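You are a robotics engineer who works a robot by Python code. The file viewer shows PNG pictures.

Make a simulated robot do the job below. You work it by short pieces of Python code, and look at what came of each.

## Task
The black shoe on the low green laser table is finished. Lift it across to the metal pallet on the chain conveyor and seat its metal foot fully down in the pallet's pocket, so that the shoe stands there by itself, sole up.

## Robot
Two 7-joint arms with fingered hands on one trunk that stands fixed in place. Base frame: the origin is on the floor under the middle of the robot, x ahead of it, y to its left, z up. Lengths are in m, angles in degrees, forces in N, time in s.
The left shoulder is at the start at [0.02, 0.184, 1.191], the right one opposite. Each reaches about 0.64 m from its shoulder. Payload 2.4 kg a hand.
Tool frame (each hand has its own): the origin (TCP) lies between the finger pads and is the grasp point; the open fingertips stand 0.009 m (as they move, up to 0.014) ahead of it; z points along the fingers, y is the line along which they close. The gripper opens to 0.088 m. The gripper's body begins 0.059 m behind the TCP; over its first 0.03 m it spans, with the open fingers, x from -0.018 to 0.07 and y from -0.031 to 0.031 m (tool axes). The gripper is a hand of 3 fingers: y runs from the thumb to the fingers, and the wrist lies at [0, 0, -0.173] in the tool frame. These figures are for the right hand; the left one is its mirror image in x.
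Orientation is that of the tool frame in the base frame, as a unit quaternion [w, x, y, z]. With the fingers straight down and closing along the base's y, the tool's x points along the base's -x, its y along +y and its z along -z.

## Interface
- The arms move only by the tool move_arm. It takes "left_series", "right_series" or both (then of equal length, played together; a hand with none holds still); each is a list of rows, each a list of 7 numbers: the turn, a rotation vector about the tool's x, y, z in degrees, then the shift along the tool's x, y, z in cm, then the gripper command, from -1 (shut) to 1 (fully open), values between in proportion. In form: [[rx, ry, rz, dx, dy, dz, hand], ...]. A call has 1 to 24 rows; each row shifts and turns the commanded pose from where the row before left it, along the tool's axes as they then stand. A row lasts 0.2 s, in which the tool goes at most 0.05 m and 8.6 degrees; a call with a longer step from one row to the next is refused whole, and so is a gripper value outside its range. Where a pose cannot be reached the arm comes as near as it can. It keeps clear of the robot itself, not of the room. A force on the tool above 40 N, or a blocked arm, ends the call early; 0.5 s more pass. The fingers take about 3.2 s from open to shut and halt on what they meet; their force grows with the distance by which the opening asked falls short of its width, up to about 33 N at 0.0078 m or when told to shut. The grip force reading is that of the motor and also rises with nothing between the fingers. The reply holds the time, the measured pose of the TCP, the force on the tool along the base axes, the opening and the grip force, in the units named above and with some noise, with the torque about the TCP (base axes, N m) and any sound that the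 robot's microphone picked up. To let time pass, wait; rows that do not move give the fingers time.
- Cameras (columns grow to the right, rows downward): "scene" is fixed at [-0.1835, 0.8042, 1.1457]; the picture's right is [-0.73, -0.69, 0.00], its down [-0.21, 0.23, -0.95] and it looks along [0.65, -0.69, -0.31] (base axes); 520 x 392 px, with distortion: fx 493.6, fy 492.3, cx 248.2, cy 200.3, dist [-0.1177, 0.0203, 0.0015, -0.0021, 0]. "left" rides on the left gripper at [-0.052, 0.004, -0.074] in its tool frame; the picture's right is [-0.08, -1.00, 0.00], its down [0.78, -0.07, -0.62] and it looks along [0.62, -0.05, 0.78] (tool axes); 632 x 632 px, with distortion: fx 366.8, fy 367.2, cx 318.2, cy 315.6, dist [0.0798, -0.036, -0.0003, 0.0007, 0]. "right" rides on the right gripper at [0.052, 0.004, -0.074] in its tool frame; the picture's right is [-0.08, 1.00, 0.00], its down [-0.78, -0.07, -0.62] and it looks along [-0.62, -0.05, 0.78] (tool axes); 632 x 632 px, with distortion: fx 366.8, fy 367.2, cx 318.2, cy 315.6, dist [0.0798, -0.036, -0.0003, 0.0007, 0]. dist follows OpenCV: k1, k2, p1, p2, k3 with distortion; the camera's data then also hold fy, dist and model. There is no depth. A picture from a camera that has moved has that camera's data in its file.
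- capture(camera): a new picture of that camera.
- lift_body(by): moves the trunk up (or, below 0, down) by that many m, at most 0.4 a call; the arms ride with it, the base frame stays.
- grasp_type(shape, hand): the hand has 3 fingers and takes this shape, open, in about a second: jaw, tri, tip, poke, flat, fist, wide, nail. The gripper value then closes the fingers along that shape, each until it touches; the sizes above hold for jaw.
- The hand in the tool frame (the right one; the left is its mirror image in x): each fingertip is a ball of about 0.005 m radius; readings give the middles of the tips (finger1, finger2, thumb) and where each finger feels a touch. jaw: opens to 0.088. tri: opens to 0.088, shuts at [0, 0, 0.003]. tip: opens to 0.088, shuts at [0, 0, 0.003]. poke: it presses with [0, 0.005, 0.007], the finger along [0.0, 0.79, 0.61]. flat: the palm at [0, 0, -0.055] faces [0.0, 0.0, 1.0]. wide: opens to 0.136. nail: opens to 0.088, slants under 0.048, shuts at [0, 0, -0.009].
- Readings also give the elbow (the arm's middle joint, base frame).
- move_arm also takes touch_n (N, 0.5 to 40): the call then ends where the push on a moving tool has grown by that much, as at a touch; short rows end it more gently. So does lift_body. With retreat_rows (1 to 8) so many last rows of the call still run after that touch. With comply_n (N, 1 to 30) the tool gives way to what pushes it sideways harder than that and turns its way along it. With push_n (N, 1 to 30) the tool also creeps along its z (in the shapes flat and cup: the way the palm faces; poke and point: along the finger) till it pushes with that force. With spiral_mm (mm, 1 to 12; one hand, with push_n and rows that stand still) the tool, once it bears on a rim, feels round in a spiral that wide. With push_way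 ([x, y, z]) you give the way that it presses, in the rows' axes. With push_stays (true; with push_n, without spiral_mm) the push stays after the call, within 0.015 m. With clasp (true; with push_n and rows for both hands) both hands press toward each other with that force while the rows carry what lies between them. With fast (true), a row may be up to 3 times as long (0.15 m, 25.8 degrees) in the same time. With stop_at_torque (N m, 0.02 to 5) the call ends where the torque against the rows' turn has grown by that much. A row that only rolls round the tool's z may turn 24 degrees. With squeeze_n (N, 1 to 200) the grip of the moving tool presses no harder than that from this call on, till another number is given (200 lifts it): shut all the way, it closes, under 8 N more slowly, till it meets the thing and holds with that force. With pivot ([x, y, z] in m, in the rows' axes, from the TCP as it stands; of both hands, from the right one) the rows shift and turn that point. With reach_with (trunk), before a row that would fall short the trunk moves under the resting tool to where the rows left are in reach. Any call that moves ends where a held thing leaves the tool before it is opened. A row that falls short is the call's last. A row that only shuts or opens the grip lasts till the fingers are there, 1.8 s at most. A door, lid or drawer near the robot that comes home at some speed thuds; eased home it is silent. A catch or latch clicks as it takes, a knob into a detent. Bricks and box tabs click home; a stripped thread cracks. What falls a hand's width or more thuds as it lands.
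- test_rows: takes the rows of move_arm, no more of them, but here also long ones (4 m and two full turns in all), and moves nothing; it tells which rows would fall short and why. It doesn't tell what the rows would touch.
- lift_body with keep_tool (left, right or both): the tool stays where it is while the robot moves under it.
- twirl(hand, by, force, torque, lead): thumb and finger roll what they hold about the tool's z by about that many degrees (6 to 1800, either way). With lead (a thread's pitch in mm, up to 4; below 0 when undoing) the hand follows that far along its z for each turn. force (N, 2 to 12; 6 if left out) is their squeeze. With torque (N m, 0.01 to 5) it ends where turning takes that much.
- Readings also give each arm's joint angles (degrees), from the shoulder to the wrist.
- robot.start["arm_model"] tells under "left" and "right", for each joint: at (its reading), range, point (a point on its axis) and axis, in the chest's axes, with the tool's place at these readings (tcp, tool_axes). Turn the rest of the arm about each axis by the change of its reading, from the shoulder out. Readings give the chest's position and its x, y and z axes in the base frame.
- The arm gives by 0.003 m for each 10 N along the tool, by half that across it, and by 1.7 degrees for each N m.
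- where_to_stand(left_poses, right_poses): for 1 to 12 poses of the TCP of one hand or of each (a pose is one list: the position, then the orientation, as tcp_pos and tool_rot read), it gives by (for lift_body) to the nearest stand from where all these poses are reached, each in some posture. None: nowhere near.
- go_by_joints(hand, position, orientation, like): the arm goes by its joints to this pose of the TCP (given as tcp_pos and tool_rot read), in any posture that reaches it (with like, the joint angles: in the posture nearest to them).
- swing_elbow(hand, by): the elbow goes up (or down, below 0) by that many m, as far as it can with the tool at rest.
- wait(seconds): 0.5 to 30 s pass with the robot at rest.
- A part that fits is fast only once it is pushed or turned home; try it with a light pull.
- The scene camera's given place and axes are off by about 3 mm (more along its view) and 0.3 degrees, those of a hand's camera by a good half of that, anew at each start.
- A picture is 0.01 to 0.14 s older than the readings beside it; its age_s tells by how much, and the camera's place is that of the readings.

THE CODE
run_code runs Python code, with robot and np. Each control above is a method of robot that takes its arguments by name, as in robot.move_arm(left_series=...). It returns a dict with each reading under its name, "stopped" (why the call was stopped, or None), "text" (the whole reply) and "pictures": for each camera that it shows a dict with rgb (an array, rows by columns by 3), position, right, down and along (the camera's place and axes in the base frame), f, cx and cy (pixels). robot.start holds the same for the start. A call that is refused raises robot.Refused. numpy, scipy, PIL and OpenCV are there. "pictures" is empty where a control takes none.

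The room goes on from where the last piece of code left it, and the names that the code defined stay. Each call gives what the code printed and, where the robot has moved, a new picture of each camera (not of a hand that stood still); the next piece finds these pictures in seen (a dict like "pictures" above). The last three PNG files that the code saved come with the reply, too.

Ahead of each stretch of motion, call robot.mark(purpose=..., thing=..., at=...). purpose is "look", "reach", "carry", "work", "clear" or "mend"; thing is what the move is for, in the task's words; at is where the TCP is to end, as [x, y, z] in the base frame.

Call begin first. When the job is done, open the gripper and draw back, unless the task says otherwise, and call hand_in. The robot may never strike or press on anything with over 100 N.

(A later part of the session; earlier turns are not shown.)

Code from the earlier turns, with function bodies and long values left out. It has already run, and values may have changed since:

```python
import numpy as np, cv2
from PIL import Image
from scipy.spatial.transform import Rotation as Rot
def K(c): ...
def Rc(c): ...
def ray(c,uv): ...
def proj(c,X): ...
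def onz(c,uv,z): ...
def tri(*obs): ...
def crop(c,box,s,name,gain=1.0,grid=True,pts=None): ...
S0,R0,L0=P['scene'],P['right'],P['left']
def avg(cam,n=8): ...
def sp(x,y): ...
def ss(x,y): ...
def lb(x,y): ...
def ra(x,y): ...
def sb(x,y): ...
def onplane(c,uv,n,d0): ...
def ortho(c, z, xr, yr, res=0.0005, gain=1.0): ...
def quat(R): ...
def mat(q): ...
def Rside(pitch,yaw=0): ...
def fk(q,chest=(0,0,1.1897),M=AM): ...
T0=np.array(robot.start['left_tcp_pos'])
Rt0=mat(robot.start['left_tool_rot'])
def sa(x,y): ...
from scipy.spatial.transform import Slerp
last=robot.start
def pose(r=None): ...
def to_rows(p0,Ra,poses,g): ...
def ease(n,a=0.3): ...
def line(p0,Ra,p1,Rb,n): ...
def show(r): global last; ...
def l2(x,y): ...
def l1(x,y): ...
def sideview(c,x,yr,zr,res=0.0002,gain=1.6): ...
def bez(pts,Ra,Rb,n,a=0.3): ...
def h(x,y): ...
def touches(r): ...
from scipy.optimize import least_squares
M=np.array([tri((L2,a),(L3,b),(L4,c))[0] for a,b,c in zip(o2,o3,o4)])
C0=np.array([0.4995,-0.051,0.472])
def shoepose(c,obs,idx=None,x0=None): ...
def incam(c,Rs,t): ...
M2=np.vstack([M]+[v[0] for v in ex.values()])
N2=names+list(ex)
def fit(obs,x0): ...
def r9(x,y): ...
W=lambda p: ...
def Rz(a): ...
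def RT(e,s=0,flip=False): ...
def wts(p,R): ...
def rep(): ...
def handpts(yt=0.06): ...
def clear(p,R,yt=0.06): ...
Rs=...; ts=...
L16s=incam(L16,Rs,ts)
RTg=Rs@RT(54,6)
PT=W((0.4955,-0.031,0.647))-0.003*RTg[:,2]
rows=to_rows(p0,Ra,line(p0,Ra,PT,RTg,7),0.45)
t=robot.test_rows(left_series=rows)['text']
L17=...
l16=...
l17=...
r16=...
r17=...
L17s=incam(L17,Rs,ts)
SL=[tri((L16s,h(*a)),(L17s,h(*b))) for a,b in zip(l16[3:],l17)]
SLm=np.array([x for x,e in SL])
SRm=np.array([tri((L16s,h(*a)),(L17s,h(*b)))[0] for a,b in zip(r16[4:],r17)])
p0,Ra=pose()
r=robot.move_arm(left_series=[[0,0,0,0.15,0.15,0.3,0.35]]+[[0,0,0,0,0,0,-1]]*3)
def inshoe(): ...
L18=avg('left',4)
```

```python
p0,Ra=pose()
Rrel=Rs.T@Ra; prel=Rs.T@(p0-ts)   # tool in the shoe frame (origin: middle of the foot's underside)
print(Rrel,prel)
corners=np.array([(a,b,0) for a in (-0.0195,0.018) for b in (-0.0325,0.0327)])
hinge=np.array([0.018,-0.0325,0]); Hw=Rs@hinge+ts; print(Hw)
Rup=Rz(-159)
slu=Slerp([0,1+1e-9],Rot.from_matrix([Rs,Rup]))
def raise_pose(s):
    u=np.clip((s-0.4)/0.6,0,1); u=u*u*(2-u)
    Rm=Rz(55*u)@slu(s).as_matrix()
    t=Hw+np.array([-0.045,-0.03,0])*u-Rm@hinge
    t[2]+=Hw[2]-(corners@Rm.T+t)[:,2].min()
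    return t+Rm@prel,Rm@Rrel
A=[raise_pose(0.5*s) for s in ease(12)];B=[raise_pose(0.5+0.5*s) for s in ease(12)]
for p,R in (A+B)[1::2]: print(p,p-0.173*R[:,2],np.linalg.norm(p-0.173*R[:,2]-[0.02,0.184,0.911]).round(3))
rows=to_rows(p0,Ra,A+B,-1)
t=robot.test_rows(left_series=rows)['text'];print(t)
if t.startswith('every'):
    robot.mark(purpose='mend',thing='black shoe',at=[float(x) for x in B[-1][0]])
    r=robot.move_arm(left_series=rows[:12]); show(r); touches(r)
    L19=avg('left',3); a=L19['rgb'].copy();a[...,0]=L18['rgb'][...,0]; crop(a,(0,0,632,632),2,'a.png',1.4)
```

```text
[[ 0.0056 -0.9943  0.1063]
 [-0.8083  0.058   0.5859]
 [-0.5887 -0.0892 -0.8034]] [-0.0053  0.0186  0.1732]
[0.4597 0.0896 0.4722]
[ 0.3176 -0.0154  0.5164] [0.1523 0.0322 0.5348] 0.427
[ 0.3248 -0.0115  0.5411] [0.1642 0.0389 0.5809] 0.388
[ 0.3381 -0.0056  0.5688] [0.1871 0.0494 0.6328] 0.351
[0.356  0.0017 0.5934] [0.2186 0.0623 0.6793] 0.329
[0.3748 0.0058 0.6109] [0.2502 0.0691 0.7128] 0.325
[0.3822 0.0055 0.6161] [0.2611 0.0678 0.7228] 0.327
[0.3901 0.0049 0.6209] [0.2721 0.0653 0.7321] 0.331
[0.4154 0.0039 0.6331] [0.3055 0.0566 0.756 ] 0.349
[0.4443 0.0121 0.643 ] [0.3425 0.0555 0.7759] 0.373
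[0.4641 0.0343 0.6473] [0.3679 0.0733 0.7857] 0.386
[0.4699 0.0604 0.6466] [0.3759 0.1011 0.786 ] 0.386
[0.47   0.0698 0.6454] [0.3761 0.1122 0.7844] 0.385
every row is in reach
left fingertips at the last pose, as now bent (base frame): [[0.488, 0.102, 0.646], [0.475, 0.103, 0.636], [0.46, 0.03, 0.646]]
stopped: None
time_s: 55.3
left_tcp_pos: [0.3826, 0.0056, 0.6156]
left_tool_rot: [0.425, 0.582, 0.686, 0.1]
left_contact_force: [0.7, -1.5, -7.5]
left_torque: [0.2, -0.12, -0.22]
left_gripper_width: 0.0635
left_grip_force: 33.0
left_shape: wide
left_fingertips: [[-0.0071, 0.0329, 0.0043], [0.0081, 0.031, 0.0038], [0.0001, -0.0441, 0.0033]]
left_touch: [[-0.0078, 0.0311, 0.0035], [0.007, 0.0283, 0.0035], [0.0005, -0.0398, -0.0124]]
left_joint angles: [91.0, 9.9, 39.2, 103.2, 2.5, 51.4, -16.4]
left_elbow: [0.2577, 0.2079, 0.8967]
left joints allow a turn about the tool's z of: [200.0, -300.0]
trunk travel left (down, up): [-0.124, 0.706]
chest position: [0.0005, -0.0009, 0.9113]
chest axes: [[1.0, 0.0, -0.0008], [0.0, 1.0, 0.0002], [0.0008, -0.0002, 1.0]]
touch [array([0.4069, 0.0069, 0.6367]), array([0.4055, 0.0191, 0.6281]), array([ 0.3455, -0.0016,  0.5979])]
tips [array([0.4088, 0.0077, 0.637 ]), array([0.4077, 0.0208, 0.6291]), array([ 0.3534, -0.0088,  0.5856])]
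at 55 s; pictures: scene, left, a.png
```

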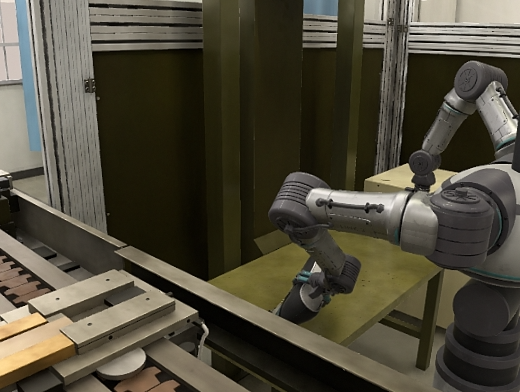

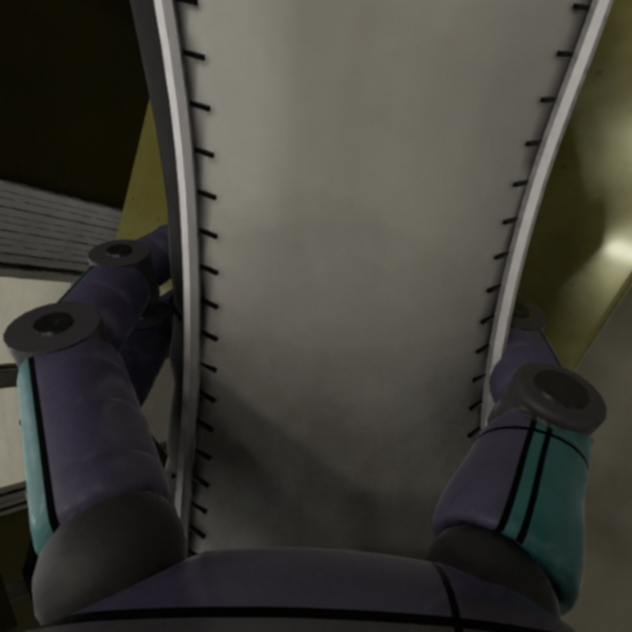

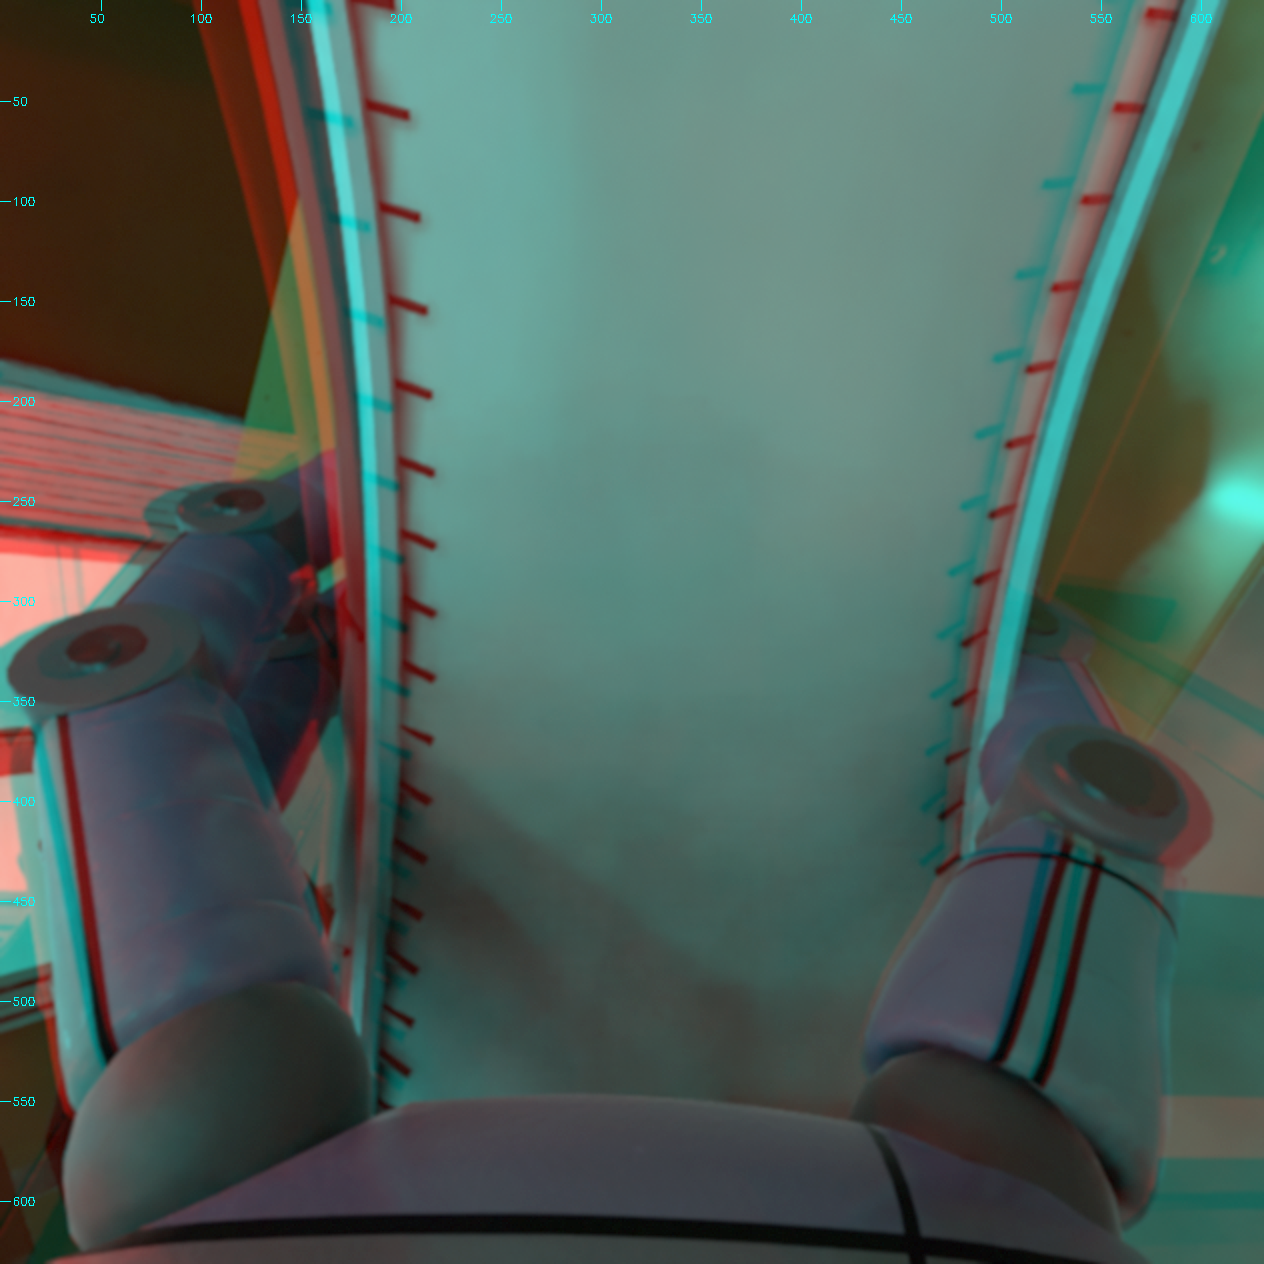

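```python
SM=np.vstack([SLm,SRm]); side=np.r_[np.ones(len(SLm)),-np.ones(len(SRm))]
def tool_from_cam(c):
    # tool pose that belongs to a left picture
    Rm=Rc(c).T@CAMR; return c['position']-Rm@CAMP,Rm
T17,R17=np.array([0.3119,-0.0166,0.5051]),mat([0.568,0.556,0.473,0.38])
CAMR=Rc(L17)@R17; CAMP=R17.T@(L17['position']-T17)
def stitch_ends(c):
    g=cv2.resize(cv2.cvtColor(c['rgb'],cv2.COLOR_RGB2GRAY),None,fx=2,fy=2,interpolation=cv2.INTER_CUBIC).astype(np.float32)
    g=cv2.GaussianBlur(g,(0,0),1.0)
    cl=cv2.morphologyEx(g,cv2.MORPH_CLOSE,np.ones((25,1),np.uint8))
    m=((g/(cl+1))<0.62).astype(np.uint8)
    n,lab,st,_=cv2.connectedComponentsWithStats(m); L=[];Rr=[]
    for i in range(1,n):
        if st[i,4]<50 or st[i,4]>900 or st[i,2]<10: continue
        ys,xs=np.nonzero(lab==i)
        k=xs>=xs.max()-2; L.append(h(xs.max()+1,ys[k].mean()+.5)); k=xs<=xs.min()+2; Rr.append(h(xs.min(),ys[k].mean()+.5))
    return np.array(L),np.array(Rr)
def track(c,Rrel0,prel0,name=None):
    T,R=tool_from_cam(c); Rm=R@Rrel0.T; t=T-Rm@prel0
    L,Rr=stitch_ends(c); x=np.r_[0,0,0,t]
    def pr(x): return proj(c,(SM-C0)@(Rot.from_rotvec(x[:3]).as_matrix()@Rm).T+x[3:])
    for thr in (35,15,6,4):
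        P_=pr(x); ob=[];ok=[]
        for p,s in zip(P_,side):
            D=L if s>0 else Rr; d=np.linalg.norm((D-p)*[0.7,1.3],axis=1); ob.append(D[d.argmin()]); ok.append(d.min()<thr and p[1]>12)
        ob=np.array(ob);ok=np.array(ok)
        s=least_squares(lambda x:(pr(x)-ob)[ok].ravel(),x,loss='soft_l1'); x=s.x
    Rm2=Rot.from_rotvec(x[:3]).as_matrix()@Rm; t=x[3:]
    if name: crop(c,(0,0,632,632),2,name,1.4,pts=pr(x))
    print('n',ok.sum(),'rms',np.sqrt(np.mean(s.fun**2)).round(2),'shoe yaw,pitch(toe up),roll',Rot.from_matrix(Rm2).as_euler('ZXY',degrees=True).round(1),'foot',t,'slip rot',np.degrees(Rot.from_matrix(Rrel@(Rm2.T@R).T).as_rotvec()).round(1),'prel',Rm2.T@(T-t))
    return Rm2,t,Rm2.T@R,Rm2.T@(T-t)
o=track(L18,Rrel,prel); o=track(L19,Rrel,prel); print(corners@o[0].T+o[1])
r=robot.move_arm(left_series=rows[12:]); show(r); touches(r)
L20=avg('left',3); o=track(L20,o[2],o[3],'a.png'); print(corners@o[0].T+o[1])
```

```text
n 27 rms 0.5 shoe yaw,pitch(toe up),roll [-159.     6.4   87.8] foot [0.4712 0.061  0.4944] slip rot [ 0.1 -0.1 -0.3] prel [-0.0034  0.0181  0.1751]
n 27 rms 0.46 shoe yaw,pitch(toe up),roll [-156.6    0.5   43.5] foot [0.4821 0.0661 0.4843] slip rot [-0.9 -0.7 -2.7] prel [-0.006   0.0181  0.1752]
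[[0.4821 0.1016 0.4974]
 [0.508  0.0418 0.498 ]
 [0.4572 0.0906 0.4716]
 [0.4832 0.0308 0.4722]]
stopped: None
time_s: 58.3
left_tcp_pos: [0.4693, 0.0696, 0.6464]
left_tool_rot: [0.301, 0.13, 0.941, -0.082]
left_contact_force: [3.4, -0.3, -4.6]
left_torque: [0.23, -0.09, -0.05]
left_gripper_width: 0.0644
left_grip_force: 32.4
left_shape: wide
left_fingertips: [[-0.0071, 0.0329, 0.0043], [0.0084, 0.0323, 0.0039], [-0.0001, -0.0443, 0.0046]]
left_touch: [[-0.0085, 0.0311, 0.0037], [0.0074, 0.0304, 0.0045], [0.001, -0.0381, -0.0119]]
left_joint angles: [97.4, 17.2, 44.9, 81.2, 59.7, 24.9, -11.7]
left_elbow: [0.2534, 0.2345, 0.9224]
left joints allow a turn about the tool's z of: [330.0, -240.0]
trunk travel left (down, up): [-0.124, 0.706]
chest position: [0.0015, -0.0008, 0.9126]
chest axes: [[1.0, -0.0002, -0.0009], [0.0002, 1.0, 0.0001], [0.0009, -0.0001, 1.0]]
touch [array([0.4871, 0.0967, 0.6461]), array([0.4749, 0.099 , 0.6361]), array([0.4508, 0.0363, 0.6583])]
tips [array([0.4869, 0.0986, 0.6446]), array([0.4743, 0.1011, 0.6359]), array([0.4589, 0.0263, 0.6461])]
n 27 rms 0.46 shoe yaw,pitch(toe up),roll [-106.2    0.1    0.3] foot [0.4495 0.0692 0.4711] slip rot [ 0.1 -0.4 -2.1] prel [-0.0054  0.0179  0.175 ]
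[[0.4237 0.097  0.4712]
 [0.4863 0.0788 0.4712]
 [0.4133 0.0609 0.471 ]
 [0.4759 0.0428 0.471 ]]
at 58 s; pictures: scene, left, a.png
```

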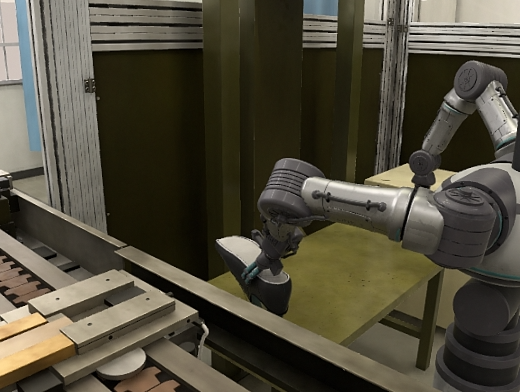

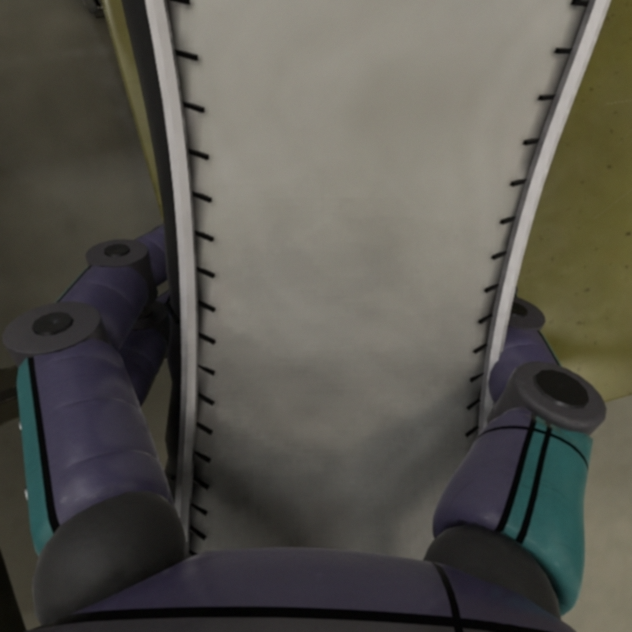

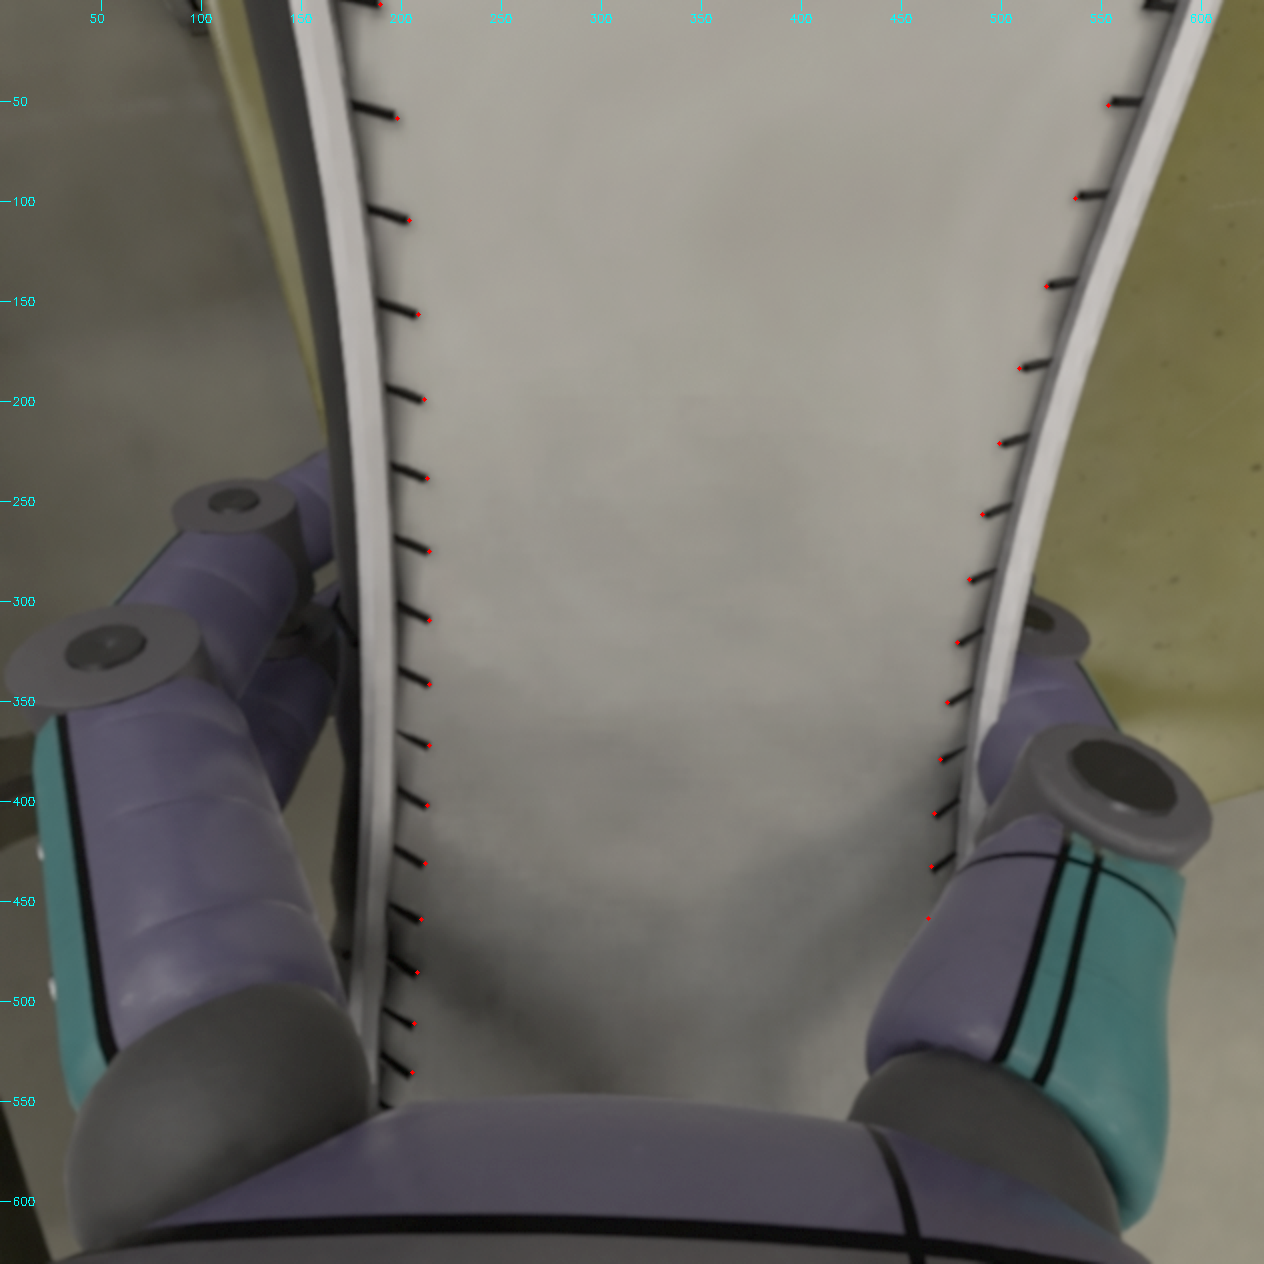

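```python
o20=o
p0,Ra=pose(); t=p0+[0,0,0.009]
robot.mark(purpose='carry',thing='black shoe',at=[float(x) for x in t])
r=robot.move_arm(left_series=to_rows(p0,Ra,line(p0,Ra,t,Ra,3),-1)+[[0,0,0,0,0,0,-1]]*3); show(r); touches(r)
L21=avg('left',3); o=track(L21,o[2],o[3]); print(corners@o[0].T+o[1])
```

```text
stopped: None
time_s: 59.9
left_tcp_pos: [0.4696, 0.069, 0.6522]
left_tool_rot: [0.3, 0.128, 0.942, -0.084]
left_contact_force: [-0.1, 0.4, -15.7]
left_mean force: [0.04, -0.16, -14.45]
left_torque: [0.11, 0.01, 0.0]
left_gripper_width: 0.0649
left_grip_force: 32.9
left_shape: wide
left_fingertips: [[-0.0071, 0.0329, 0.0043], [0.0084, 0.0323, 0.0039], [-0.0001, -0.0443, 0.0046]]
left_touch: [[-0.0083, 0.0317, 0.0041], [0.0073, 0.03, 0.0042], [0.0002, -0.038, -0.0119]]
left_joint angles: [98.5, 17.3, 44.8, 82.1, 60.9, 25.1, -12.0]
left_elbow: [0.2535, 0.2366, 0.9288]
left joints allow a turn about the tool's z of: [330.0, -240.0]
trunk travel left (down, up): [-0.124, 0.706]
chest position: [0.0019, -0.0007, 0.9126]
chest axes: [[1.0, 0.0, -0.0013], [0.0, 1.0, -0.0001], [0.0013, 0.0001, 1.0]]
touch [array([0.4876, 0.0967, 0.6512]), array([0.4749, 0.098 , 0.6421]), array([0.4519, 0.0356, 0.6648])]
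tips [array([0.4871, 0.098 , 0.6502]), array([0.4745, 0.1005, 0.6415]), array([0.4593, 0.0257, 0.6522])]
n 27 rms 0.46 shoe yaw,pitch(toe up),roll [-106.2   -2.4   -0.3] foot [0.4421 0.0681 0.4774] slip rot [-2.3 -0.7 -2.3] prel [-0.0055  0.0182  0.1759]
[[0.4164 0.0959 0.4787]
 [0.4789 0.0777 0.4759]
 [0.4059 0.0598 0.4789]
 [0.4685 0.0417 0.4761]]
at 60 s; pictures: scene, left
```

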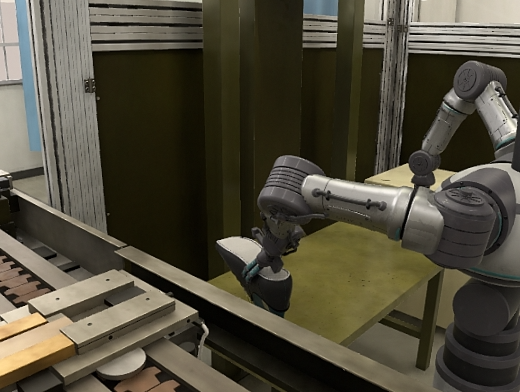

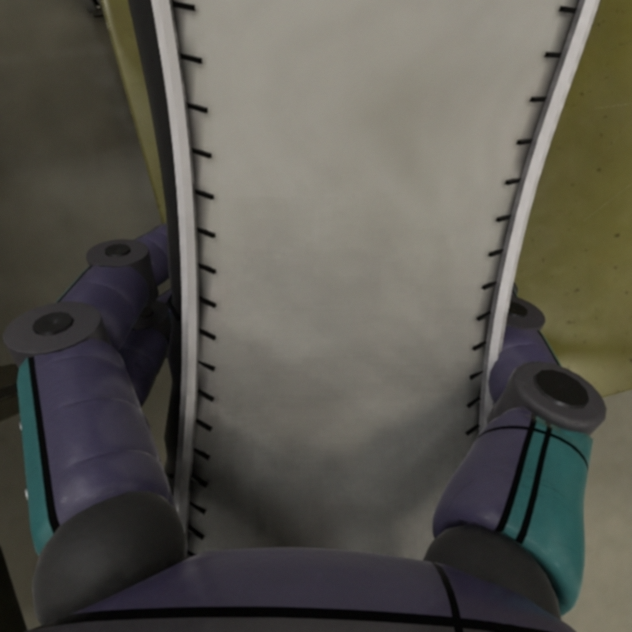

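```python
L22=avg('left',3); o=track(L22,o[2],o[3])
def s8(x,y): return (20+x/8-.5,255+y/8-.5)
for n,p in dict(darktop=(674,355),darkbot=(676,390),darkend=(925,250),slider=(325,463),sliderb=(425,535),floor=(400,500),farA=(910,207),farB=(198,487)).items():
    print(n,onplane(S0,s8(*p),[1,0,0],0.4225))
pk=np.array([[0.375,0.475,0.785],[0.4225,0.475,0.785],[0.375,0.55,0.785],[0.4225,0.55,0.785]])
def cam_at(T,R):
    c=dict(L17); Rm=CAMR@R.T; c['right'],c['down'],c['along']=Rm; c['position']=T+R@CAMP; return c
p0,Ra=pose()
Rpl=Rz(106.2)@Ra; print(Rpl)
for yaw in (-50,-60,-70):
  for T in ([0.42,0.30,1.0],[0.40,0.32,1.0],[0.40,0.34,1.0],[0.38,0.34,1.0],[0.36,0.34,1.0]):
    print(yaw,T,proj(cam_at(np.array(T),Rz(yaw)@Rpl),pk).round().tolist())
print(robot.where_to_stand(left_poses=[[0.394,0.535,z]+quat(Rpl) for z in (0.94,0.99)])['text'])
```

```text
n 27 rms 0.48 shoe yaw,pitch(toe up),roll [-106.2   -2.4   -0.3] foot [0.4422 0.0681 0.4774] slip rot [-2.3 -0.6 -2.3] prel [-0.0055  0.0182  0.1759]
darktop [0.4225 0.4785 0.7764]
darkbot [0.4225 0.479  0.7691]
darkend [0.4225 0.4216 0.7772]
slider [0.4225 0.549  0.7827]
sliderb [0.4225 0.5324 0.7607]
floor [0.4225 0.5362 0.7696]
farA [0.4225 0.4242 0.7877]
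farB [0.4225 0.5722 0.7876]
[[ 0.0366 -0.9966  0.074 ]
 [-0.8093  0.0138  0.5872]
 [-0.5862 -0.0814 -0.806 ]]
-50 [0.42, 0.3, 1.0] [[68.0, 176.0], [114.0, 131.0], [-20.0, 97.0], [28.0, 50.0]]
-50 [0.4, 0.32, 1.0] [[110.0, 177.0], [155.0, 133.0], [24.0, 99.0], [71.0, 52.0]]
-50 [0.4, 0.34, 1.0] [[132.0, 197.0], [176.0, 153.0], [47.0, 120.0], [94.0, 74.0]]
-50 [0.38, 0.34, 1.0] [[151.0, 179.0], [194.0, 134.0], [67.0, 101.0], [114.0, 55.0]]
-50 [0.36, 0.34, 1.0] [[169.0, 160.0], [212.0, 116.0], [87.0, 82.0], [133.0, 36.0]]
-60 [0.42, 0.3, 1.0] [[51.0, 216.0], [87.0, 162.0], [-51.0, 152.0], [-12.0, 97.0]]
-60 [0.4, 0.32, 1.0] [[92.0, 209.0], [128.0, 157.0], [-7.0, 146.0], [31.0, 91.0]]
-60 [0.4, 0.34, 1.0] [[117.0, 225.0], [152.0, 173.0], [20.0, 164.0], [57.0, 109.0]]
-60 [0.38, 0.34, 1.0] [[132.0, 203.0], [166.0, 151.0], [36.0, 141.0], [73.0, 86.0]]
-60 [0.36, 0.34, 1.0] [[147.0, 181.0], [181.0, 130.0], [51.0, 118.0], [88.0, 64.0]]
-70 [0.42, 0.3, 1.0] [[41.0, 257.0], [67.0, 198.0], [-70.0, 213.0], [-43.0, 151.0]]
-70 [0.4, 0.32, 1.0] [[80.0, 244.0], [105.0, 186.0], [-28.0, 199.0], [-2.0, 138.0]]
-70 [0.4, 0.34, 1.0] [[108.0, 255.0], [132.0, 198.0], [1.0, 211.0], [27.0, 151.0]]
-70 [0.38, 0.34, 1.0] [[118.0, 231.0], [143.0, 173.0], [12.0, 186.0], [38.0, 125.0]]
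-70 [0.36, 0.34, 1.0] [[129.0, 207.0], [153.0, 149.0], [23.0, 160.0], [49.0, 99.0]]
by: 0.2
at 60 s; pictures: scene
```

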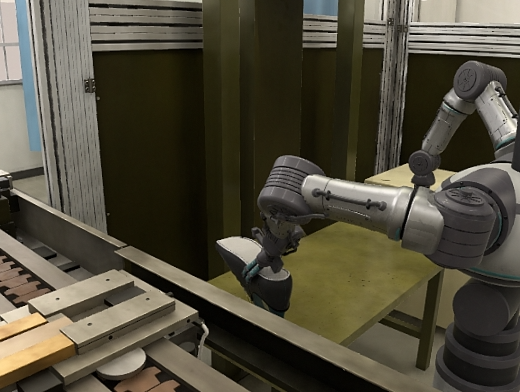

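```python
WP=np.array([0.402,0.318,1.003])
robot.mark(purpose='carry',thing='black shoe',at=[float(x) for x in WP])
r=robot.lift_body(by=0.19); show(r)
L23=avg('left',2); o=track(L23,o[2],o[3])
p0,Ra=pose()
pp=bez([p0,[0.455,0.10,1.0],[0.42,0.19,1.008],WP],Ra,Rz(-50)@Rpl,18,0.35)
for p,R in pp[::2]: print(p,'foot z',p[2]-0.177)
rows=to_rows(p0,Ra,pp,-1)
HV=np.array([0.394,0.535,0.985])
t=robot.test_rows(left_series=rows+to_rows(*pp[-1],line(*pp[-1],HV,Rpl,5)+[(HV-[0,0,0.045],Rpl)],-1))['text'];print(t)
```

```text
stopped: None
time_s: 62.7
left_tcp_pos: [0.4692, 0.0692, 0.8436]
left_tool_rot: [0.3, 0.13, 0.941, -0.085]
left_contact_force: [-0.2, 0.3, -15.2]
left_torque: [0.11, 0.04, 0.03]
left_gripper_width: 0.065
left_grip_force: 33.0
left_shape: wide
left_fingertips: [[-0.0071, 0.0329, 0.0043], [0.0084, 0.0323, 0.0039], [-0.0001, -0.0443, 0.0046]]
left_touch: [[-0.0089, 0.0315, 0.0042], [0.0075, 0.0298, 0.0035], [0.0001, -0.0379, -0.0122]]
left_joint angles: [99.3, 17.6, 44.8, 82.9, 61.3, 25.3, -12.2]
left_elbow: [0.2518, 0.2405, 1.1197]
trunk travel left (down, up): [-0.314, 0.516]
chest position: [0.0021, 0.0001, 1.1011]
chest axes: [[1.0, 0.0, -0.0012], [0.0, 1.0, -0.0001], [0.0012, 0.0001, 1.0]]
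n 27 rms 0.52 shoe yaw,pitch(toe up),roll [-106.4   -2.9   -0.1] foot [0.4399 0.0691 0.67  ] slip rot [-2.8 -0.5 -2.5] prel [-0.0054  0.0181  0.1759]
[0.469  0.0697 0.8459] foot z 0.6688671712352818
[0.4672 0.0737 0.8639] foot z 0.6868886671505199
[0.4624 0.0848 0.899 ] foot z 0.7219998521907649
[0.4524 0.1107 0.946 ] foot z 0.7689582933800061
[0.438  0.1538 0.9821] foot z 0.805137341876293
[0.4233 0.2075 0.9994] foot z 0.8223722854614988
[0.4116 0.2608 1.0039] foot z 0.8268732159829151
[0.4051 0.2974 1.0037] foot z 0.8266813075121979
[0.4023 0.3157 1.0031] foot z 0.8260883895424385
every row is in reach
left fingertips at the last pose, as now bent (base frame): [[0.36, 0.545, 0.94], [0.362, 0.532, 0.931], [0.436, 0.538, 0.942]]
at 63 s; pictures: scene, right, left
```

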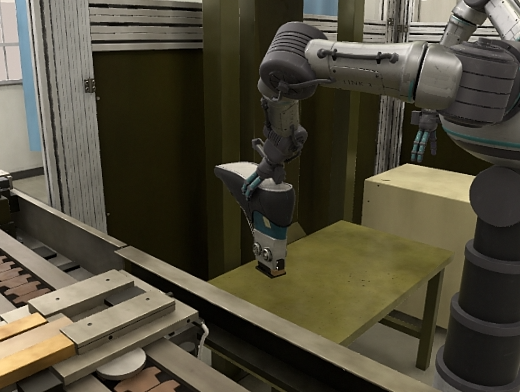

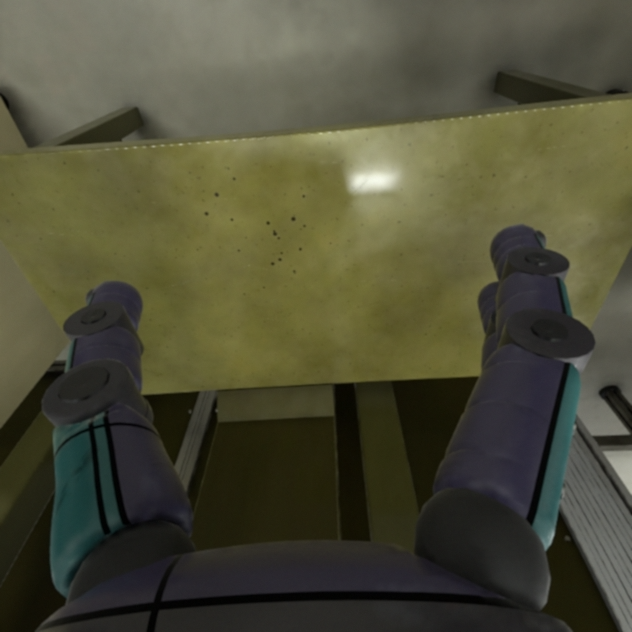

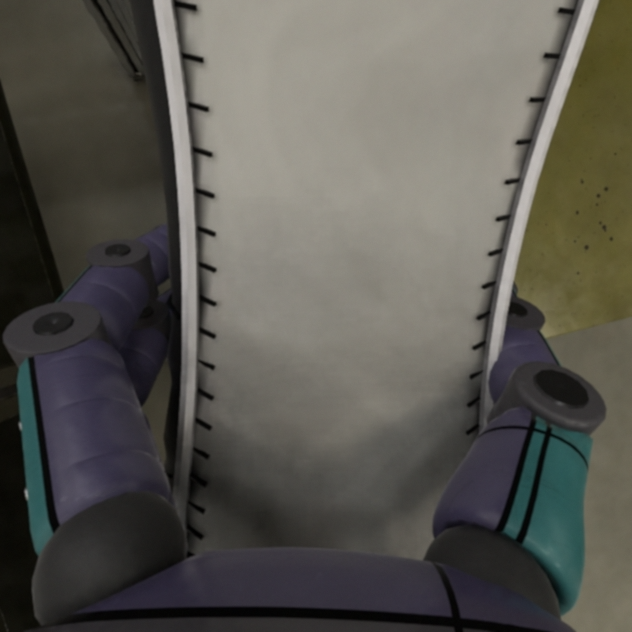

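```python
S23=avg('scene',6); o23=o
r=robot.move_arm(left_series=rows); show(r)
L24=avg('left',6); o=track(L24,o[2],o[3]); o24=o
S24=avg('scene',6)
crop(L24,(0,0,200,260),5,'a.png',1.3)
Image.fromarray(ortho(L24,0.788,(0.32,0.49),(0.40,0.60),0.0002,1.2)).save('b.png')
c=proj(S24,o[1])[0].astype(int)
crop(S24,(c[0]-50,c[1]-70,c[0]+50,c[1]+30),10,'c.png',1.8,pts=proj(S24,np.vstack([corners,M[[0,1,4,5]]-C0])@o[0].T+o[1]))
```

```text
stopped: None
time_s: 67.2
left_tcp_pos: [0.4004, 0.3175, 1.0059]
left_tool_rot: [0.304, -0.328, 0.892, 0.067]
left_contact_force: [0.3, 0.2, -14.7]
left_torque: [0.02, 0.07, -0.01]
left_gripper_width: 0.0649
left_grip_force: 33.6
left_shape: wide
left_fingertips: [[-0.0071, 0.0329, 0.0043], [0.0084, 0.0323, 0.0056], [-0.0004, -0.0441, 0.0037]]
left_touch: [[-0.008, 0.0303, 0.0042], [0.0071, 0.0299, 0.0038], [0.0, -0.0382, -0.0121]]
left_joint angles: [141.1, 55.5, 34.3, 110.0, 73.9, 64.5, 2.4]
left_elbow: [0.1308, 0.3749, 1.2031]
left joints allow a turn about the tool's z of: [180.0, -170.0]
trunk travel left (down, up): [-0.314, 0.516]
chest position: [0.0003, 0.0002, 1.1014]
chest axes: [[1.0, 0.0, -0.0011], [0.0, 1.0, -0.0007], [0.0011, 0.0007, 1.0]]
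n 27 rms 0.49 shoe yaw,pitch(toe up),roll [-50.3  -2.2  -0.1] foot [0.386  0.2972 0.8295] slip rot [-2.2 -0.6 -2.4] prel [-0.0054  0.0181  0.1758]
at 67 s; pictures: scene, left, a.png, b.png, c.png
```

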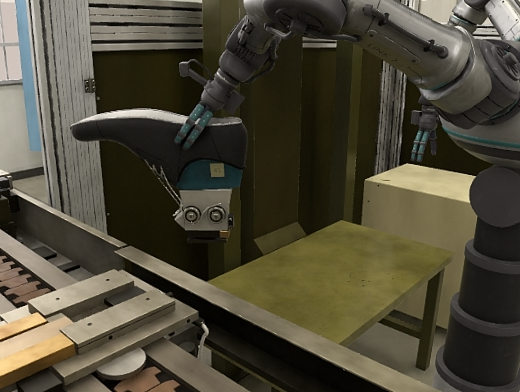

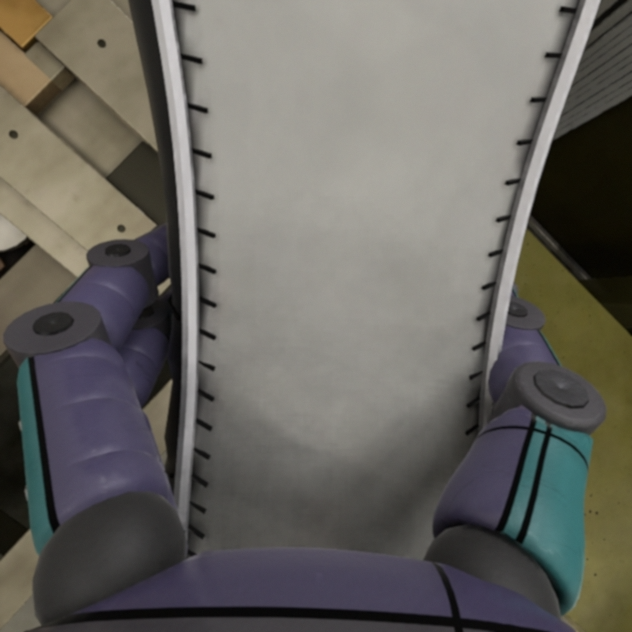

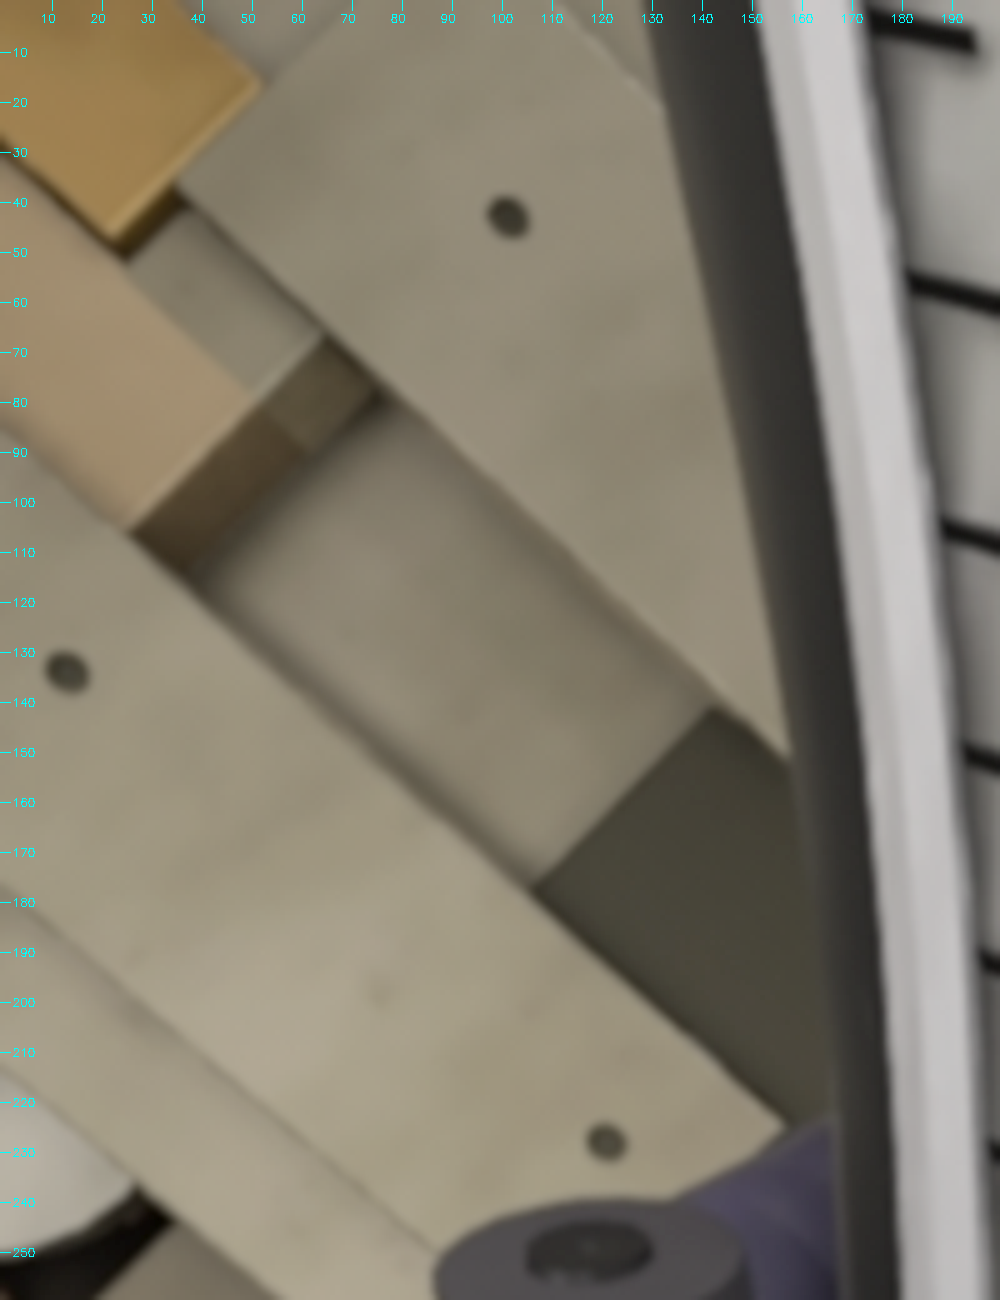

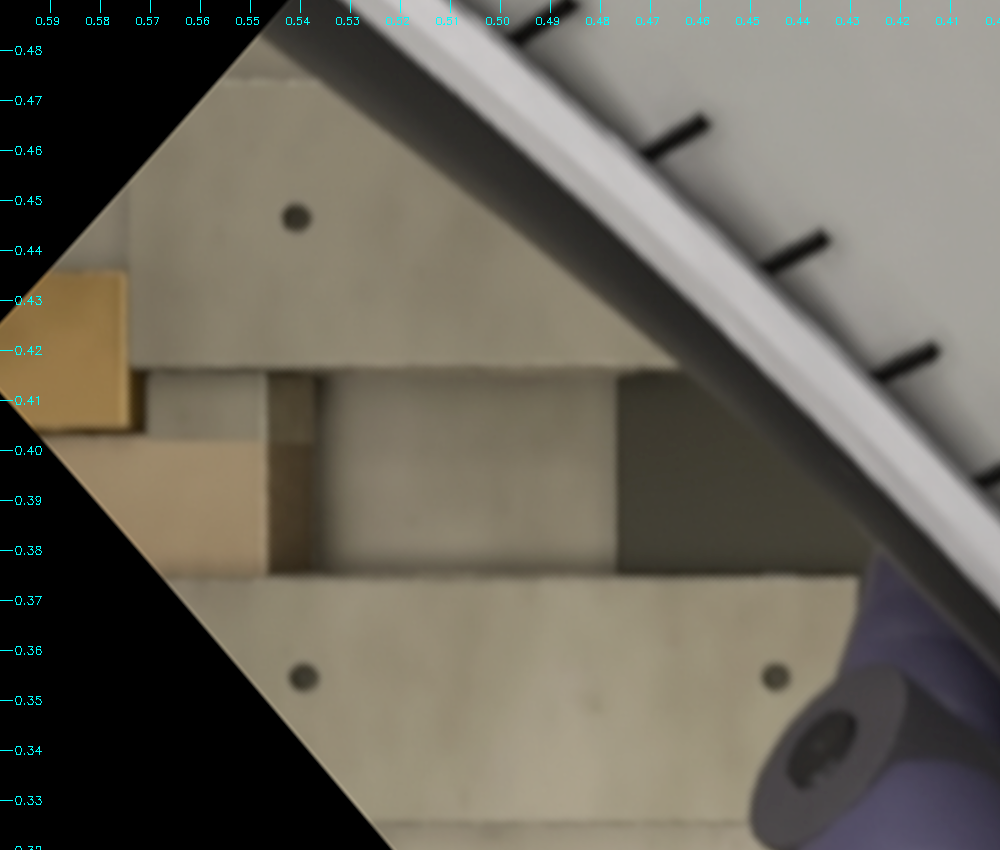

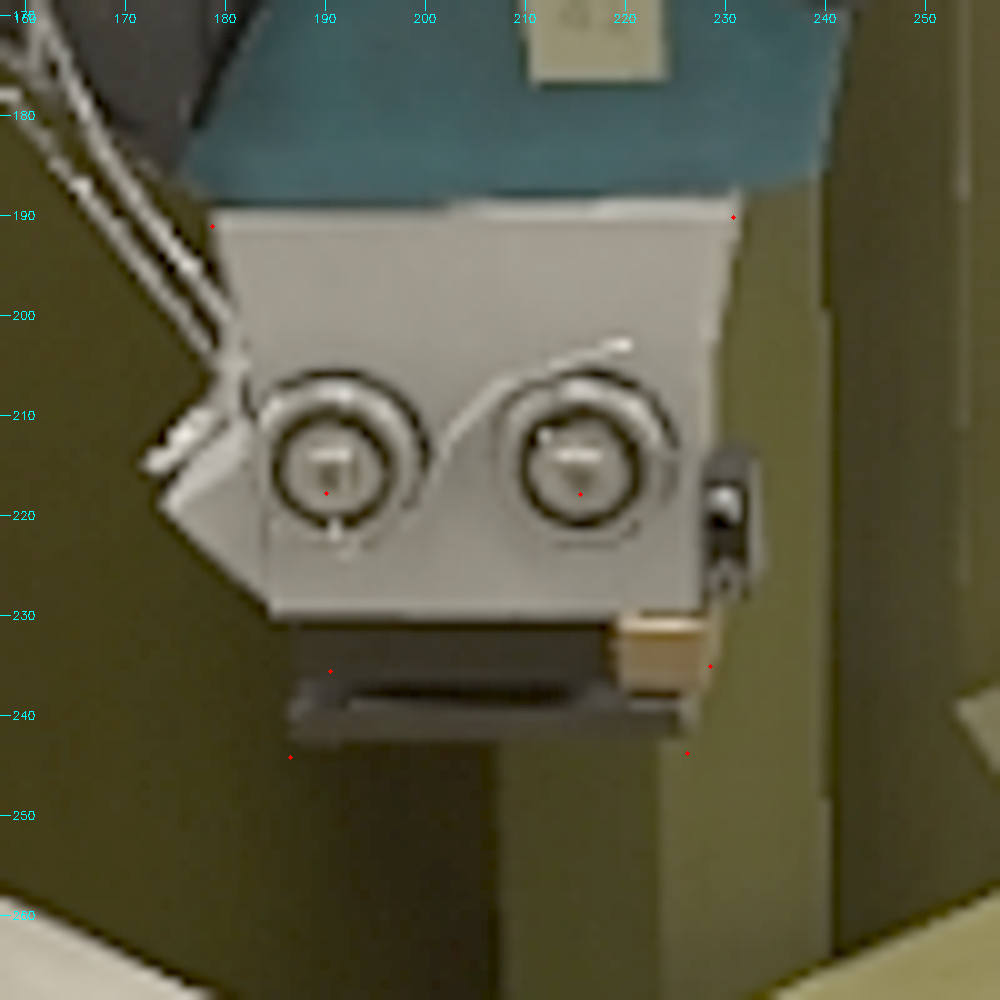

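```python
def c10(x,y): return (c[0]-50+x/10-.5,c[1]-70+y/10-.5)
def l5(x,y): return (x/5-.5,y/5-.5)
known=[]
for n,p in [('top toe',(213,226)),('top heel',(737,217)),('bolt toe',(330,477)),('bolt heel',(578,477)),('foot toe',(289,745)),('foot heel',(690,738)),('label',(531,84)),('label2',(667,80)),('lace end',(630,345))]:
    known.append((o24[0]@(M2[N2.index(n)]-C0)+o24[1],c10(*p),0.6))
for n,p in [('top heel',(1120,705)),('top toe',(880,832)),('foot heel',(1085,1095))]:
    known.append((M2[N2.index(n)],sb(*p),0.5))
for f,p in zip(robot.start['left_fingertips'],[sa(160,1258),sa(225,1272),sa(556,1182)]): known.append((T0+Rt0@np.array(f),p,0.3))
for X,p,w in known: print((proj(S0,X)[0]-p).round(1),end=' ')
holes=[(s8(1021,353),l5(606,1142),lb(243,573)),(s8(557,553),l5(67,672),None),(s8(301,351),l5(508,217),None)]
def scam(x):
    d=dict(S0); Rm=Rot.from_rotvec(x[:3]).as_matrix(); d['position']=S0['position']+x[3:6]
    for k in ['right','down','along']: d[k]=Rm@S0[k]
    return d
def f(x):
    S=scam(x); res=[x[:3]/np.radians(0.3),x[3:6]/0.004]
    for X,p,w in known: res.append((proj(S,X)[0]-p)*w)
    for i,(a,b,d) in enumerate(holes):
        X=np.r_[x[7+2*i:9+2*i],x[6]]
        res+= [(proj(S,X)[0]-a)*2,(proj(L24,X)[0]-b)*0.7]
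        if d: res.append((proj(L0,X)[0]-d)*0.5)
    return np.concatenate(res)
s=least_squares(f,np.r_[np.zeros(6),0.788,0.355,0.445,0.355,0.539,0.446,0.54]); print('\n',s.x,s.fun.round(1))
SC=scam(s.x); zt=s.x[6]
print('near edge',onz(L24,l5(130,533),zt),onz(L24,l5(785,1125),zt),onz(SC,s8(318,597),zt),onz(SC,s8(1005,297),zt))
print('far edge',onz(L24,l5(178,187),zt),onz(L24,l5(715,703),zt),onz(SC,s8(198,487),zt),onz(SC,s8(910,207),zt))
print('dark corner',tri((L24,l5(712,708)),(SC,s8(674,355))),'slider corner',tri((L24,l5(325,340)),(SC,s8(325,463))),tri((L24,l5(257,402)),(SC,s8(362,487))))
print('floor',onplane(SC,s8(676,390),[1,0,0],0.4165),onplane(SC,s8(400,500),[1,0,0],0.4165), onz(L24,l5(308,455),zt-0.018))
```

```text
[-0.  0.] [-0.4  0.1] [-0.3  1.7] [0.3 1.8] [0.2 1.7] [-0.3  1.9] [0.7 0.9] [0.2 0.8] [-0.   1.5] [2.4 0.5] [1.9 1.6] [2.4 1.3] [2.2 0.9] [0.7 1.3] [1.6 1.5] 
 [-0.0021  0.0053  0.0003 -0.0011  0.0017  0.0007  0.7876  0.3545  0.4452
  0.3543  0.5401  0.4468  0.5403] [-0.4  1.   0.1 -0.3  0.4  0.2 -0.2 -0.8 -0.4 -0.6 -0.4  0.2 -0.1  0.3
 -0.2  0.2 -0.5  0.4  0.3 -0.1 -0.  -0.1 -0.3  0.2  0.7 -0.2  0.4  0.3
  0.6  0.2  0.6 -0.1  0.2  0.   0.4  0.2  0.3 -0.4 -0.1  0.  -0.6  0.1
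  0.2 -0.6 -0.5 -0.2 -0.4  1.1  0.9  0.5]
near edge [0.3754 0.5466 0.7876] [0.3747 0.4288 0.7876] [0.3695 0.5758 0.7876] [0.3736 0.4354 0.7876]
far edge [0.4166 0.5736 0.7876] [0.4152 0.4769 0.7876] [0.4162 0.5746 0.7876] [0.4168 0.427  0.7876]
dark corner (array([0.4152, 0.4819, 0.7773]), [7.752277322318446e-05, 7.752277322327639e-05]) slider corner (array([0.4158, 0.551 , 0.7824]), [0.0006734918675713477, 0.0006734918675713213]) (array([0.4022, 0.5508, 0.7834]), [0.000658633712346815, 0.0006586337123468193])
floor [0.4165 0.4816 0.7691] [0.4165 0.5385 0.7696] [0.4015 0.5502 0.7696]
at 67 s; pictures: none, as the robot has not moved
```

```python
p0,Ra=pose()
yaw=Rot.from_matrix(o[0]).as_euler('ZXY',degrees=True)[0]
dR=Rz(-0.2-yaw); Rh=dR@Ra
F=np.array([0.3962,0.5166,0.800])
HV=F+dR@(p0-o[1]); print(HV)
pp=bez([p0,p0+[0,0.1,-0.004],HV+[0,-0.02,0.022],HV],Ra,Rh,17,0.4)
rows=to_rows(p0,Ra,pp,-1)
t=robot.test_rows(left_series=rows+to_rows(HV,Rh,[(HV-[0,0,0.035],Rh)],-1))['text'];print(t)
def check(name='c.png'):
    global o
    Lc=avg('left',4); o=track(Lc,o[2],o[3]); print(corners@o[0].T+o[1])
    S=avg('scene',8); d=dict(SC); d['rgb']=S['rgb']
    crop(d,(25,225,145,335),10,name,1.8,pts=proj(d,np.vstack([corners,M[[0,1,4,5]]-C0])@o[0].T+o[1]))
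    return d
if t.startswith('every'):
    robot.mark(purpose='carry',thing='black shoe',at=[float(x) for x in HV])
    r=robot.move_arm(left_series=rows); show(r)
    S25=check()
```

```text
[0.3898 0.5407 0.9764]
every row is in reach
left fingertips at the last pose, as now bent (base frame): [[0.357, 0.551, 0.939], [0.358, 0.539, 0.929], [0.434, 0.544, 0.94]]
stopped: None
time_s: 71.1
left_tcp_pos: [0.3889, 0.5424, 0.9743]
left_tool_rot: [-0.247, 0.676, -0.668, -0.19]
left_contact_force: [-0.5, 0.9, -14.4]
left_torque: [-0.06, 0.08, -0.04]
left_gripper_width: 0.0649
left_grip_force: 33.0
left_shape: wide
left_fingertips: [[-0.0071, 0.0329, 0.0043], [0.0084, 0.0323, 0.0056], [-0.0004, -0.0441, 0.0037]]
left_touch: [[-0.0084, 0.0312, 0.0041], [0.0069, 0.03, 0.0039], [-0.0008, -0.0378, -0.012]]
left_joint angles: [118.1, 52.3, 31.9, 51.5, 88.7, 65.5, -0.8]
left_elbow: [0.1709, 0.3653, 1.1572]
left joints allow a turn about the tool's z of: [170.0, -170.0]
trunk travel left (down, up): [-0.314, 0.516]
chest position: [0.0003, 0.0007, 1.1014]
chest axes: [[1.0, 0.0, -0.0011], [0.0, 1.0, -0.0012], [0.0011, 0.0012, 1.0]]
n 27 rms 0.48 shoe yaw,pitch(toe up),roll [ 0.1 -2.2  0. ] foot [0.3943 0.5168 0.7988] slip rot [-2.2 -0.5 -2.4] prel [-0.0053  0.018   0.1758]
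[[0.3748 0.4843 0.8001]
 [0.3747 0.5495 0.7975]
 [0.4124 0.4844 0.8001]
 [0.4123 0.5495 0.7976]]
at 71 s; pictures: scene, left, c.png
```

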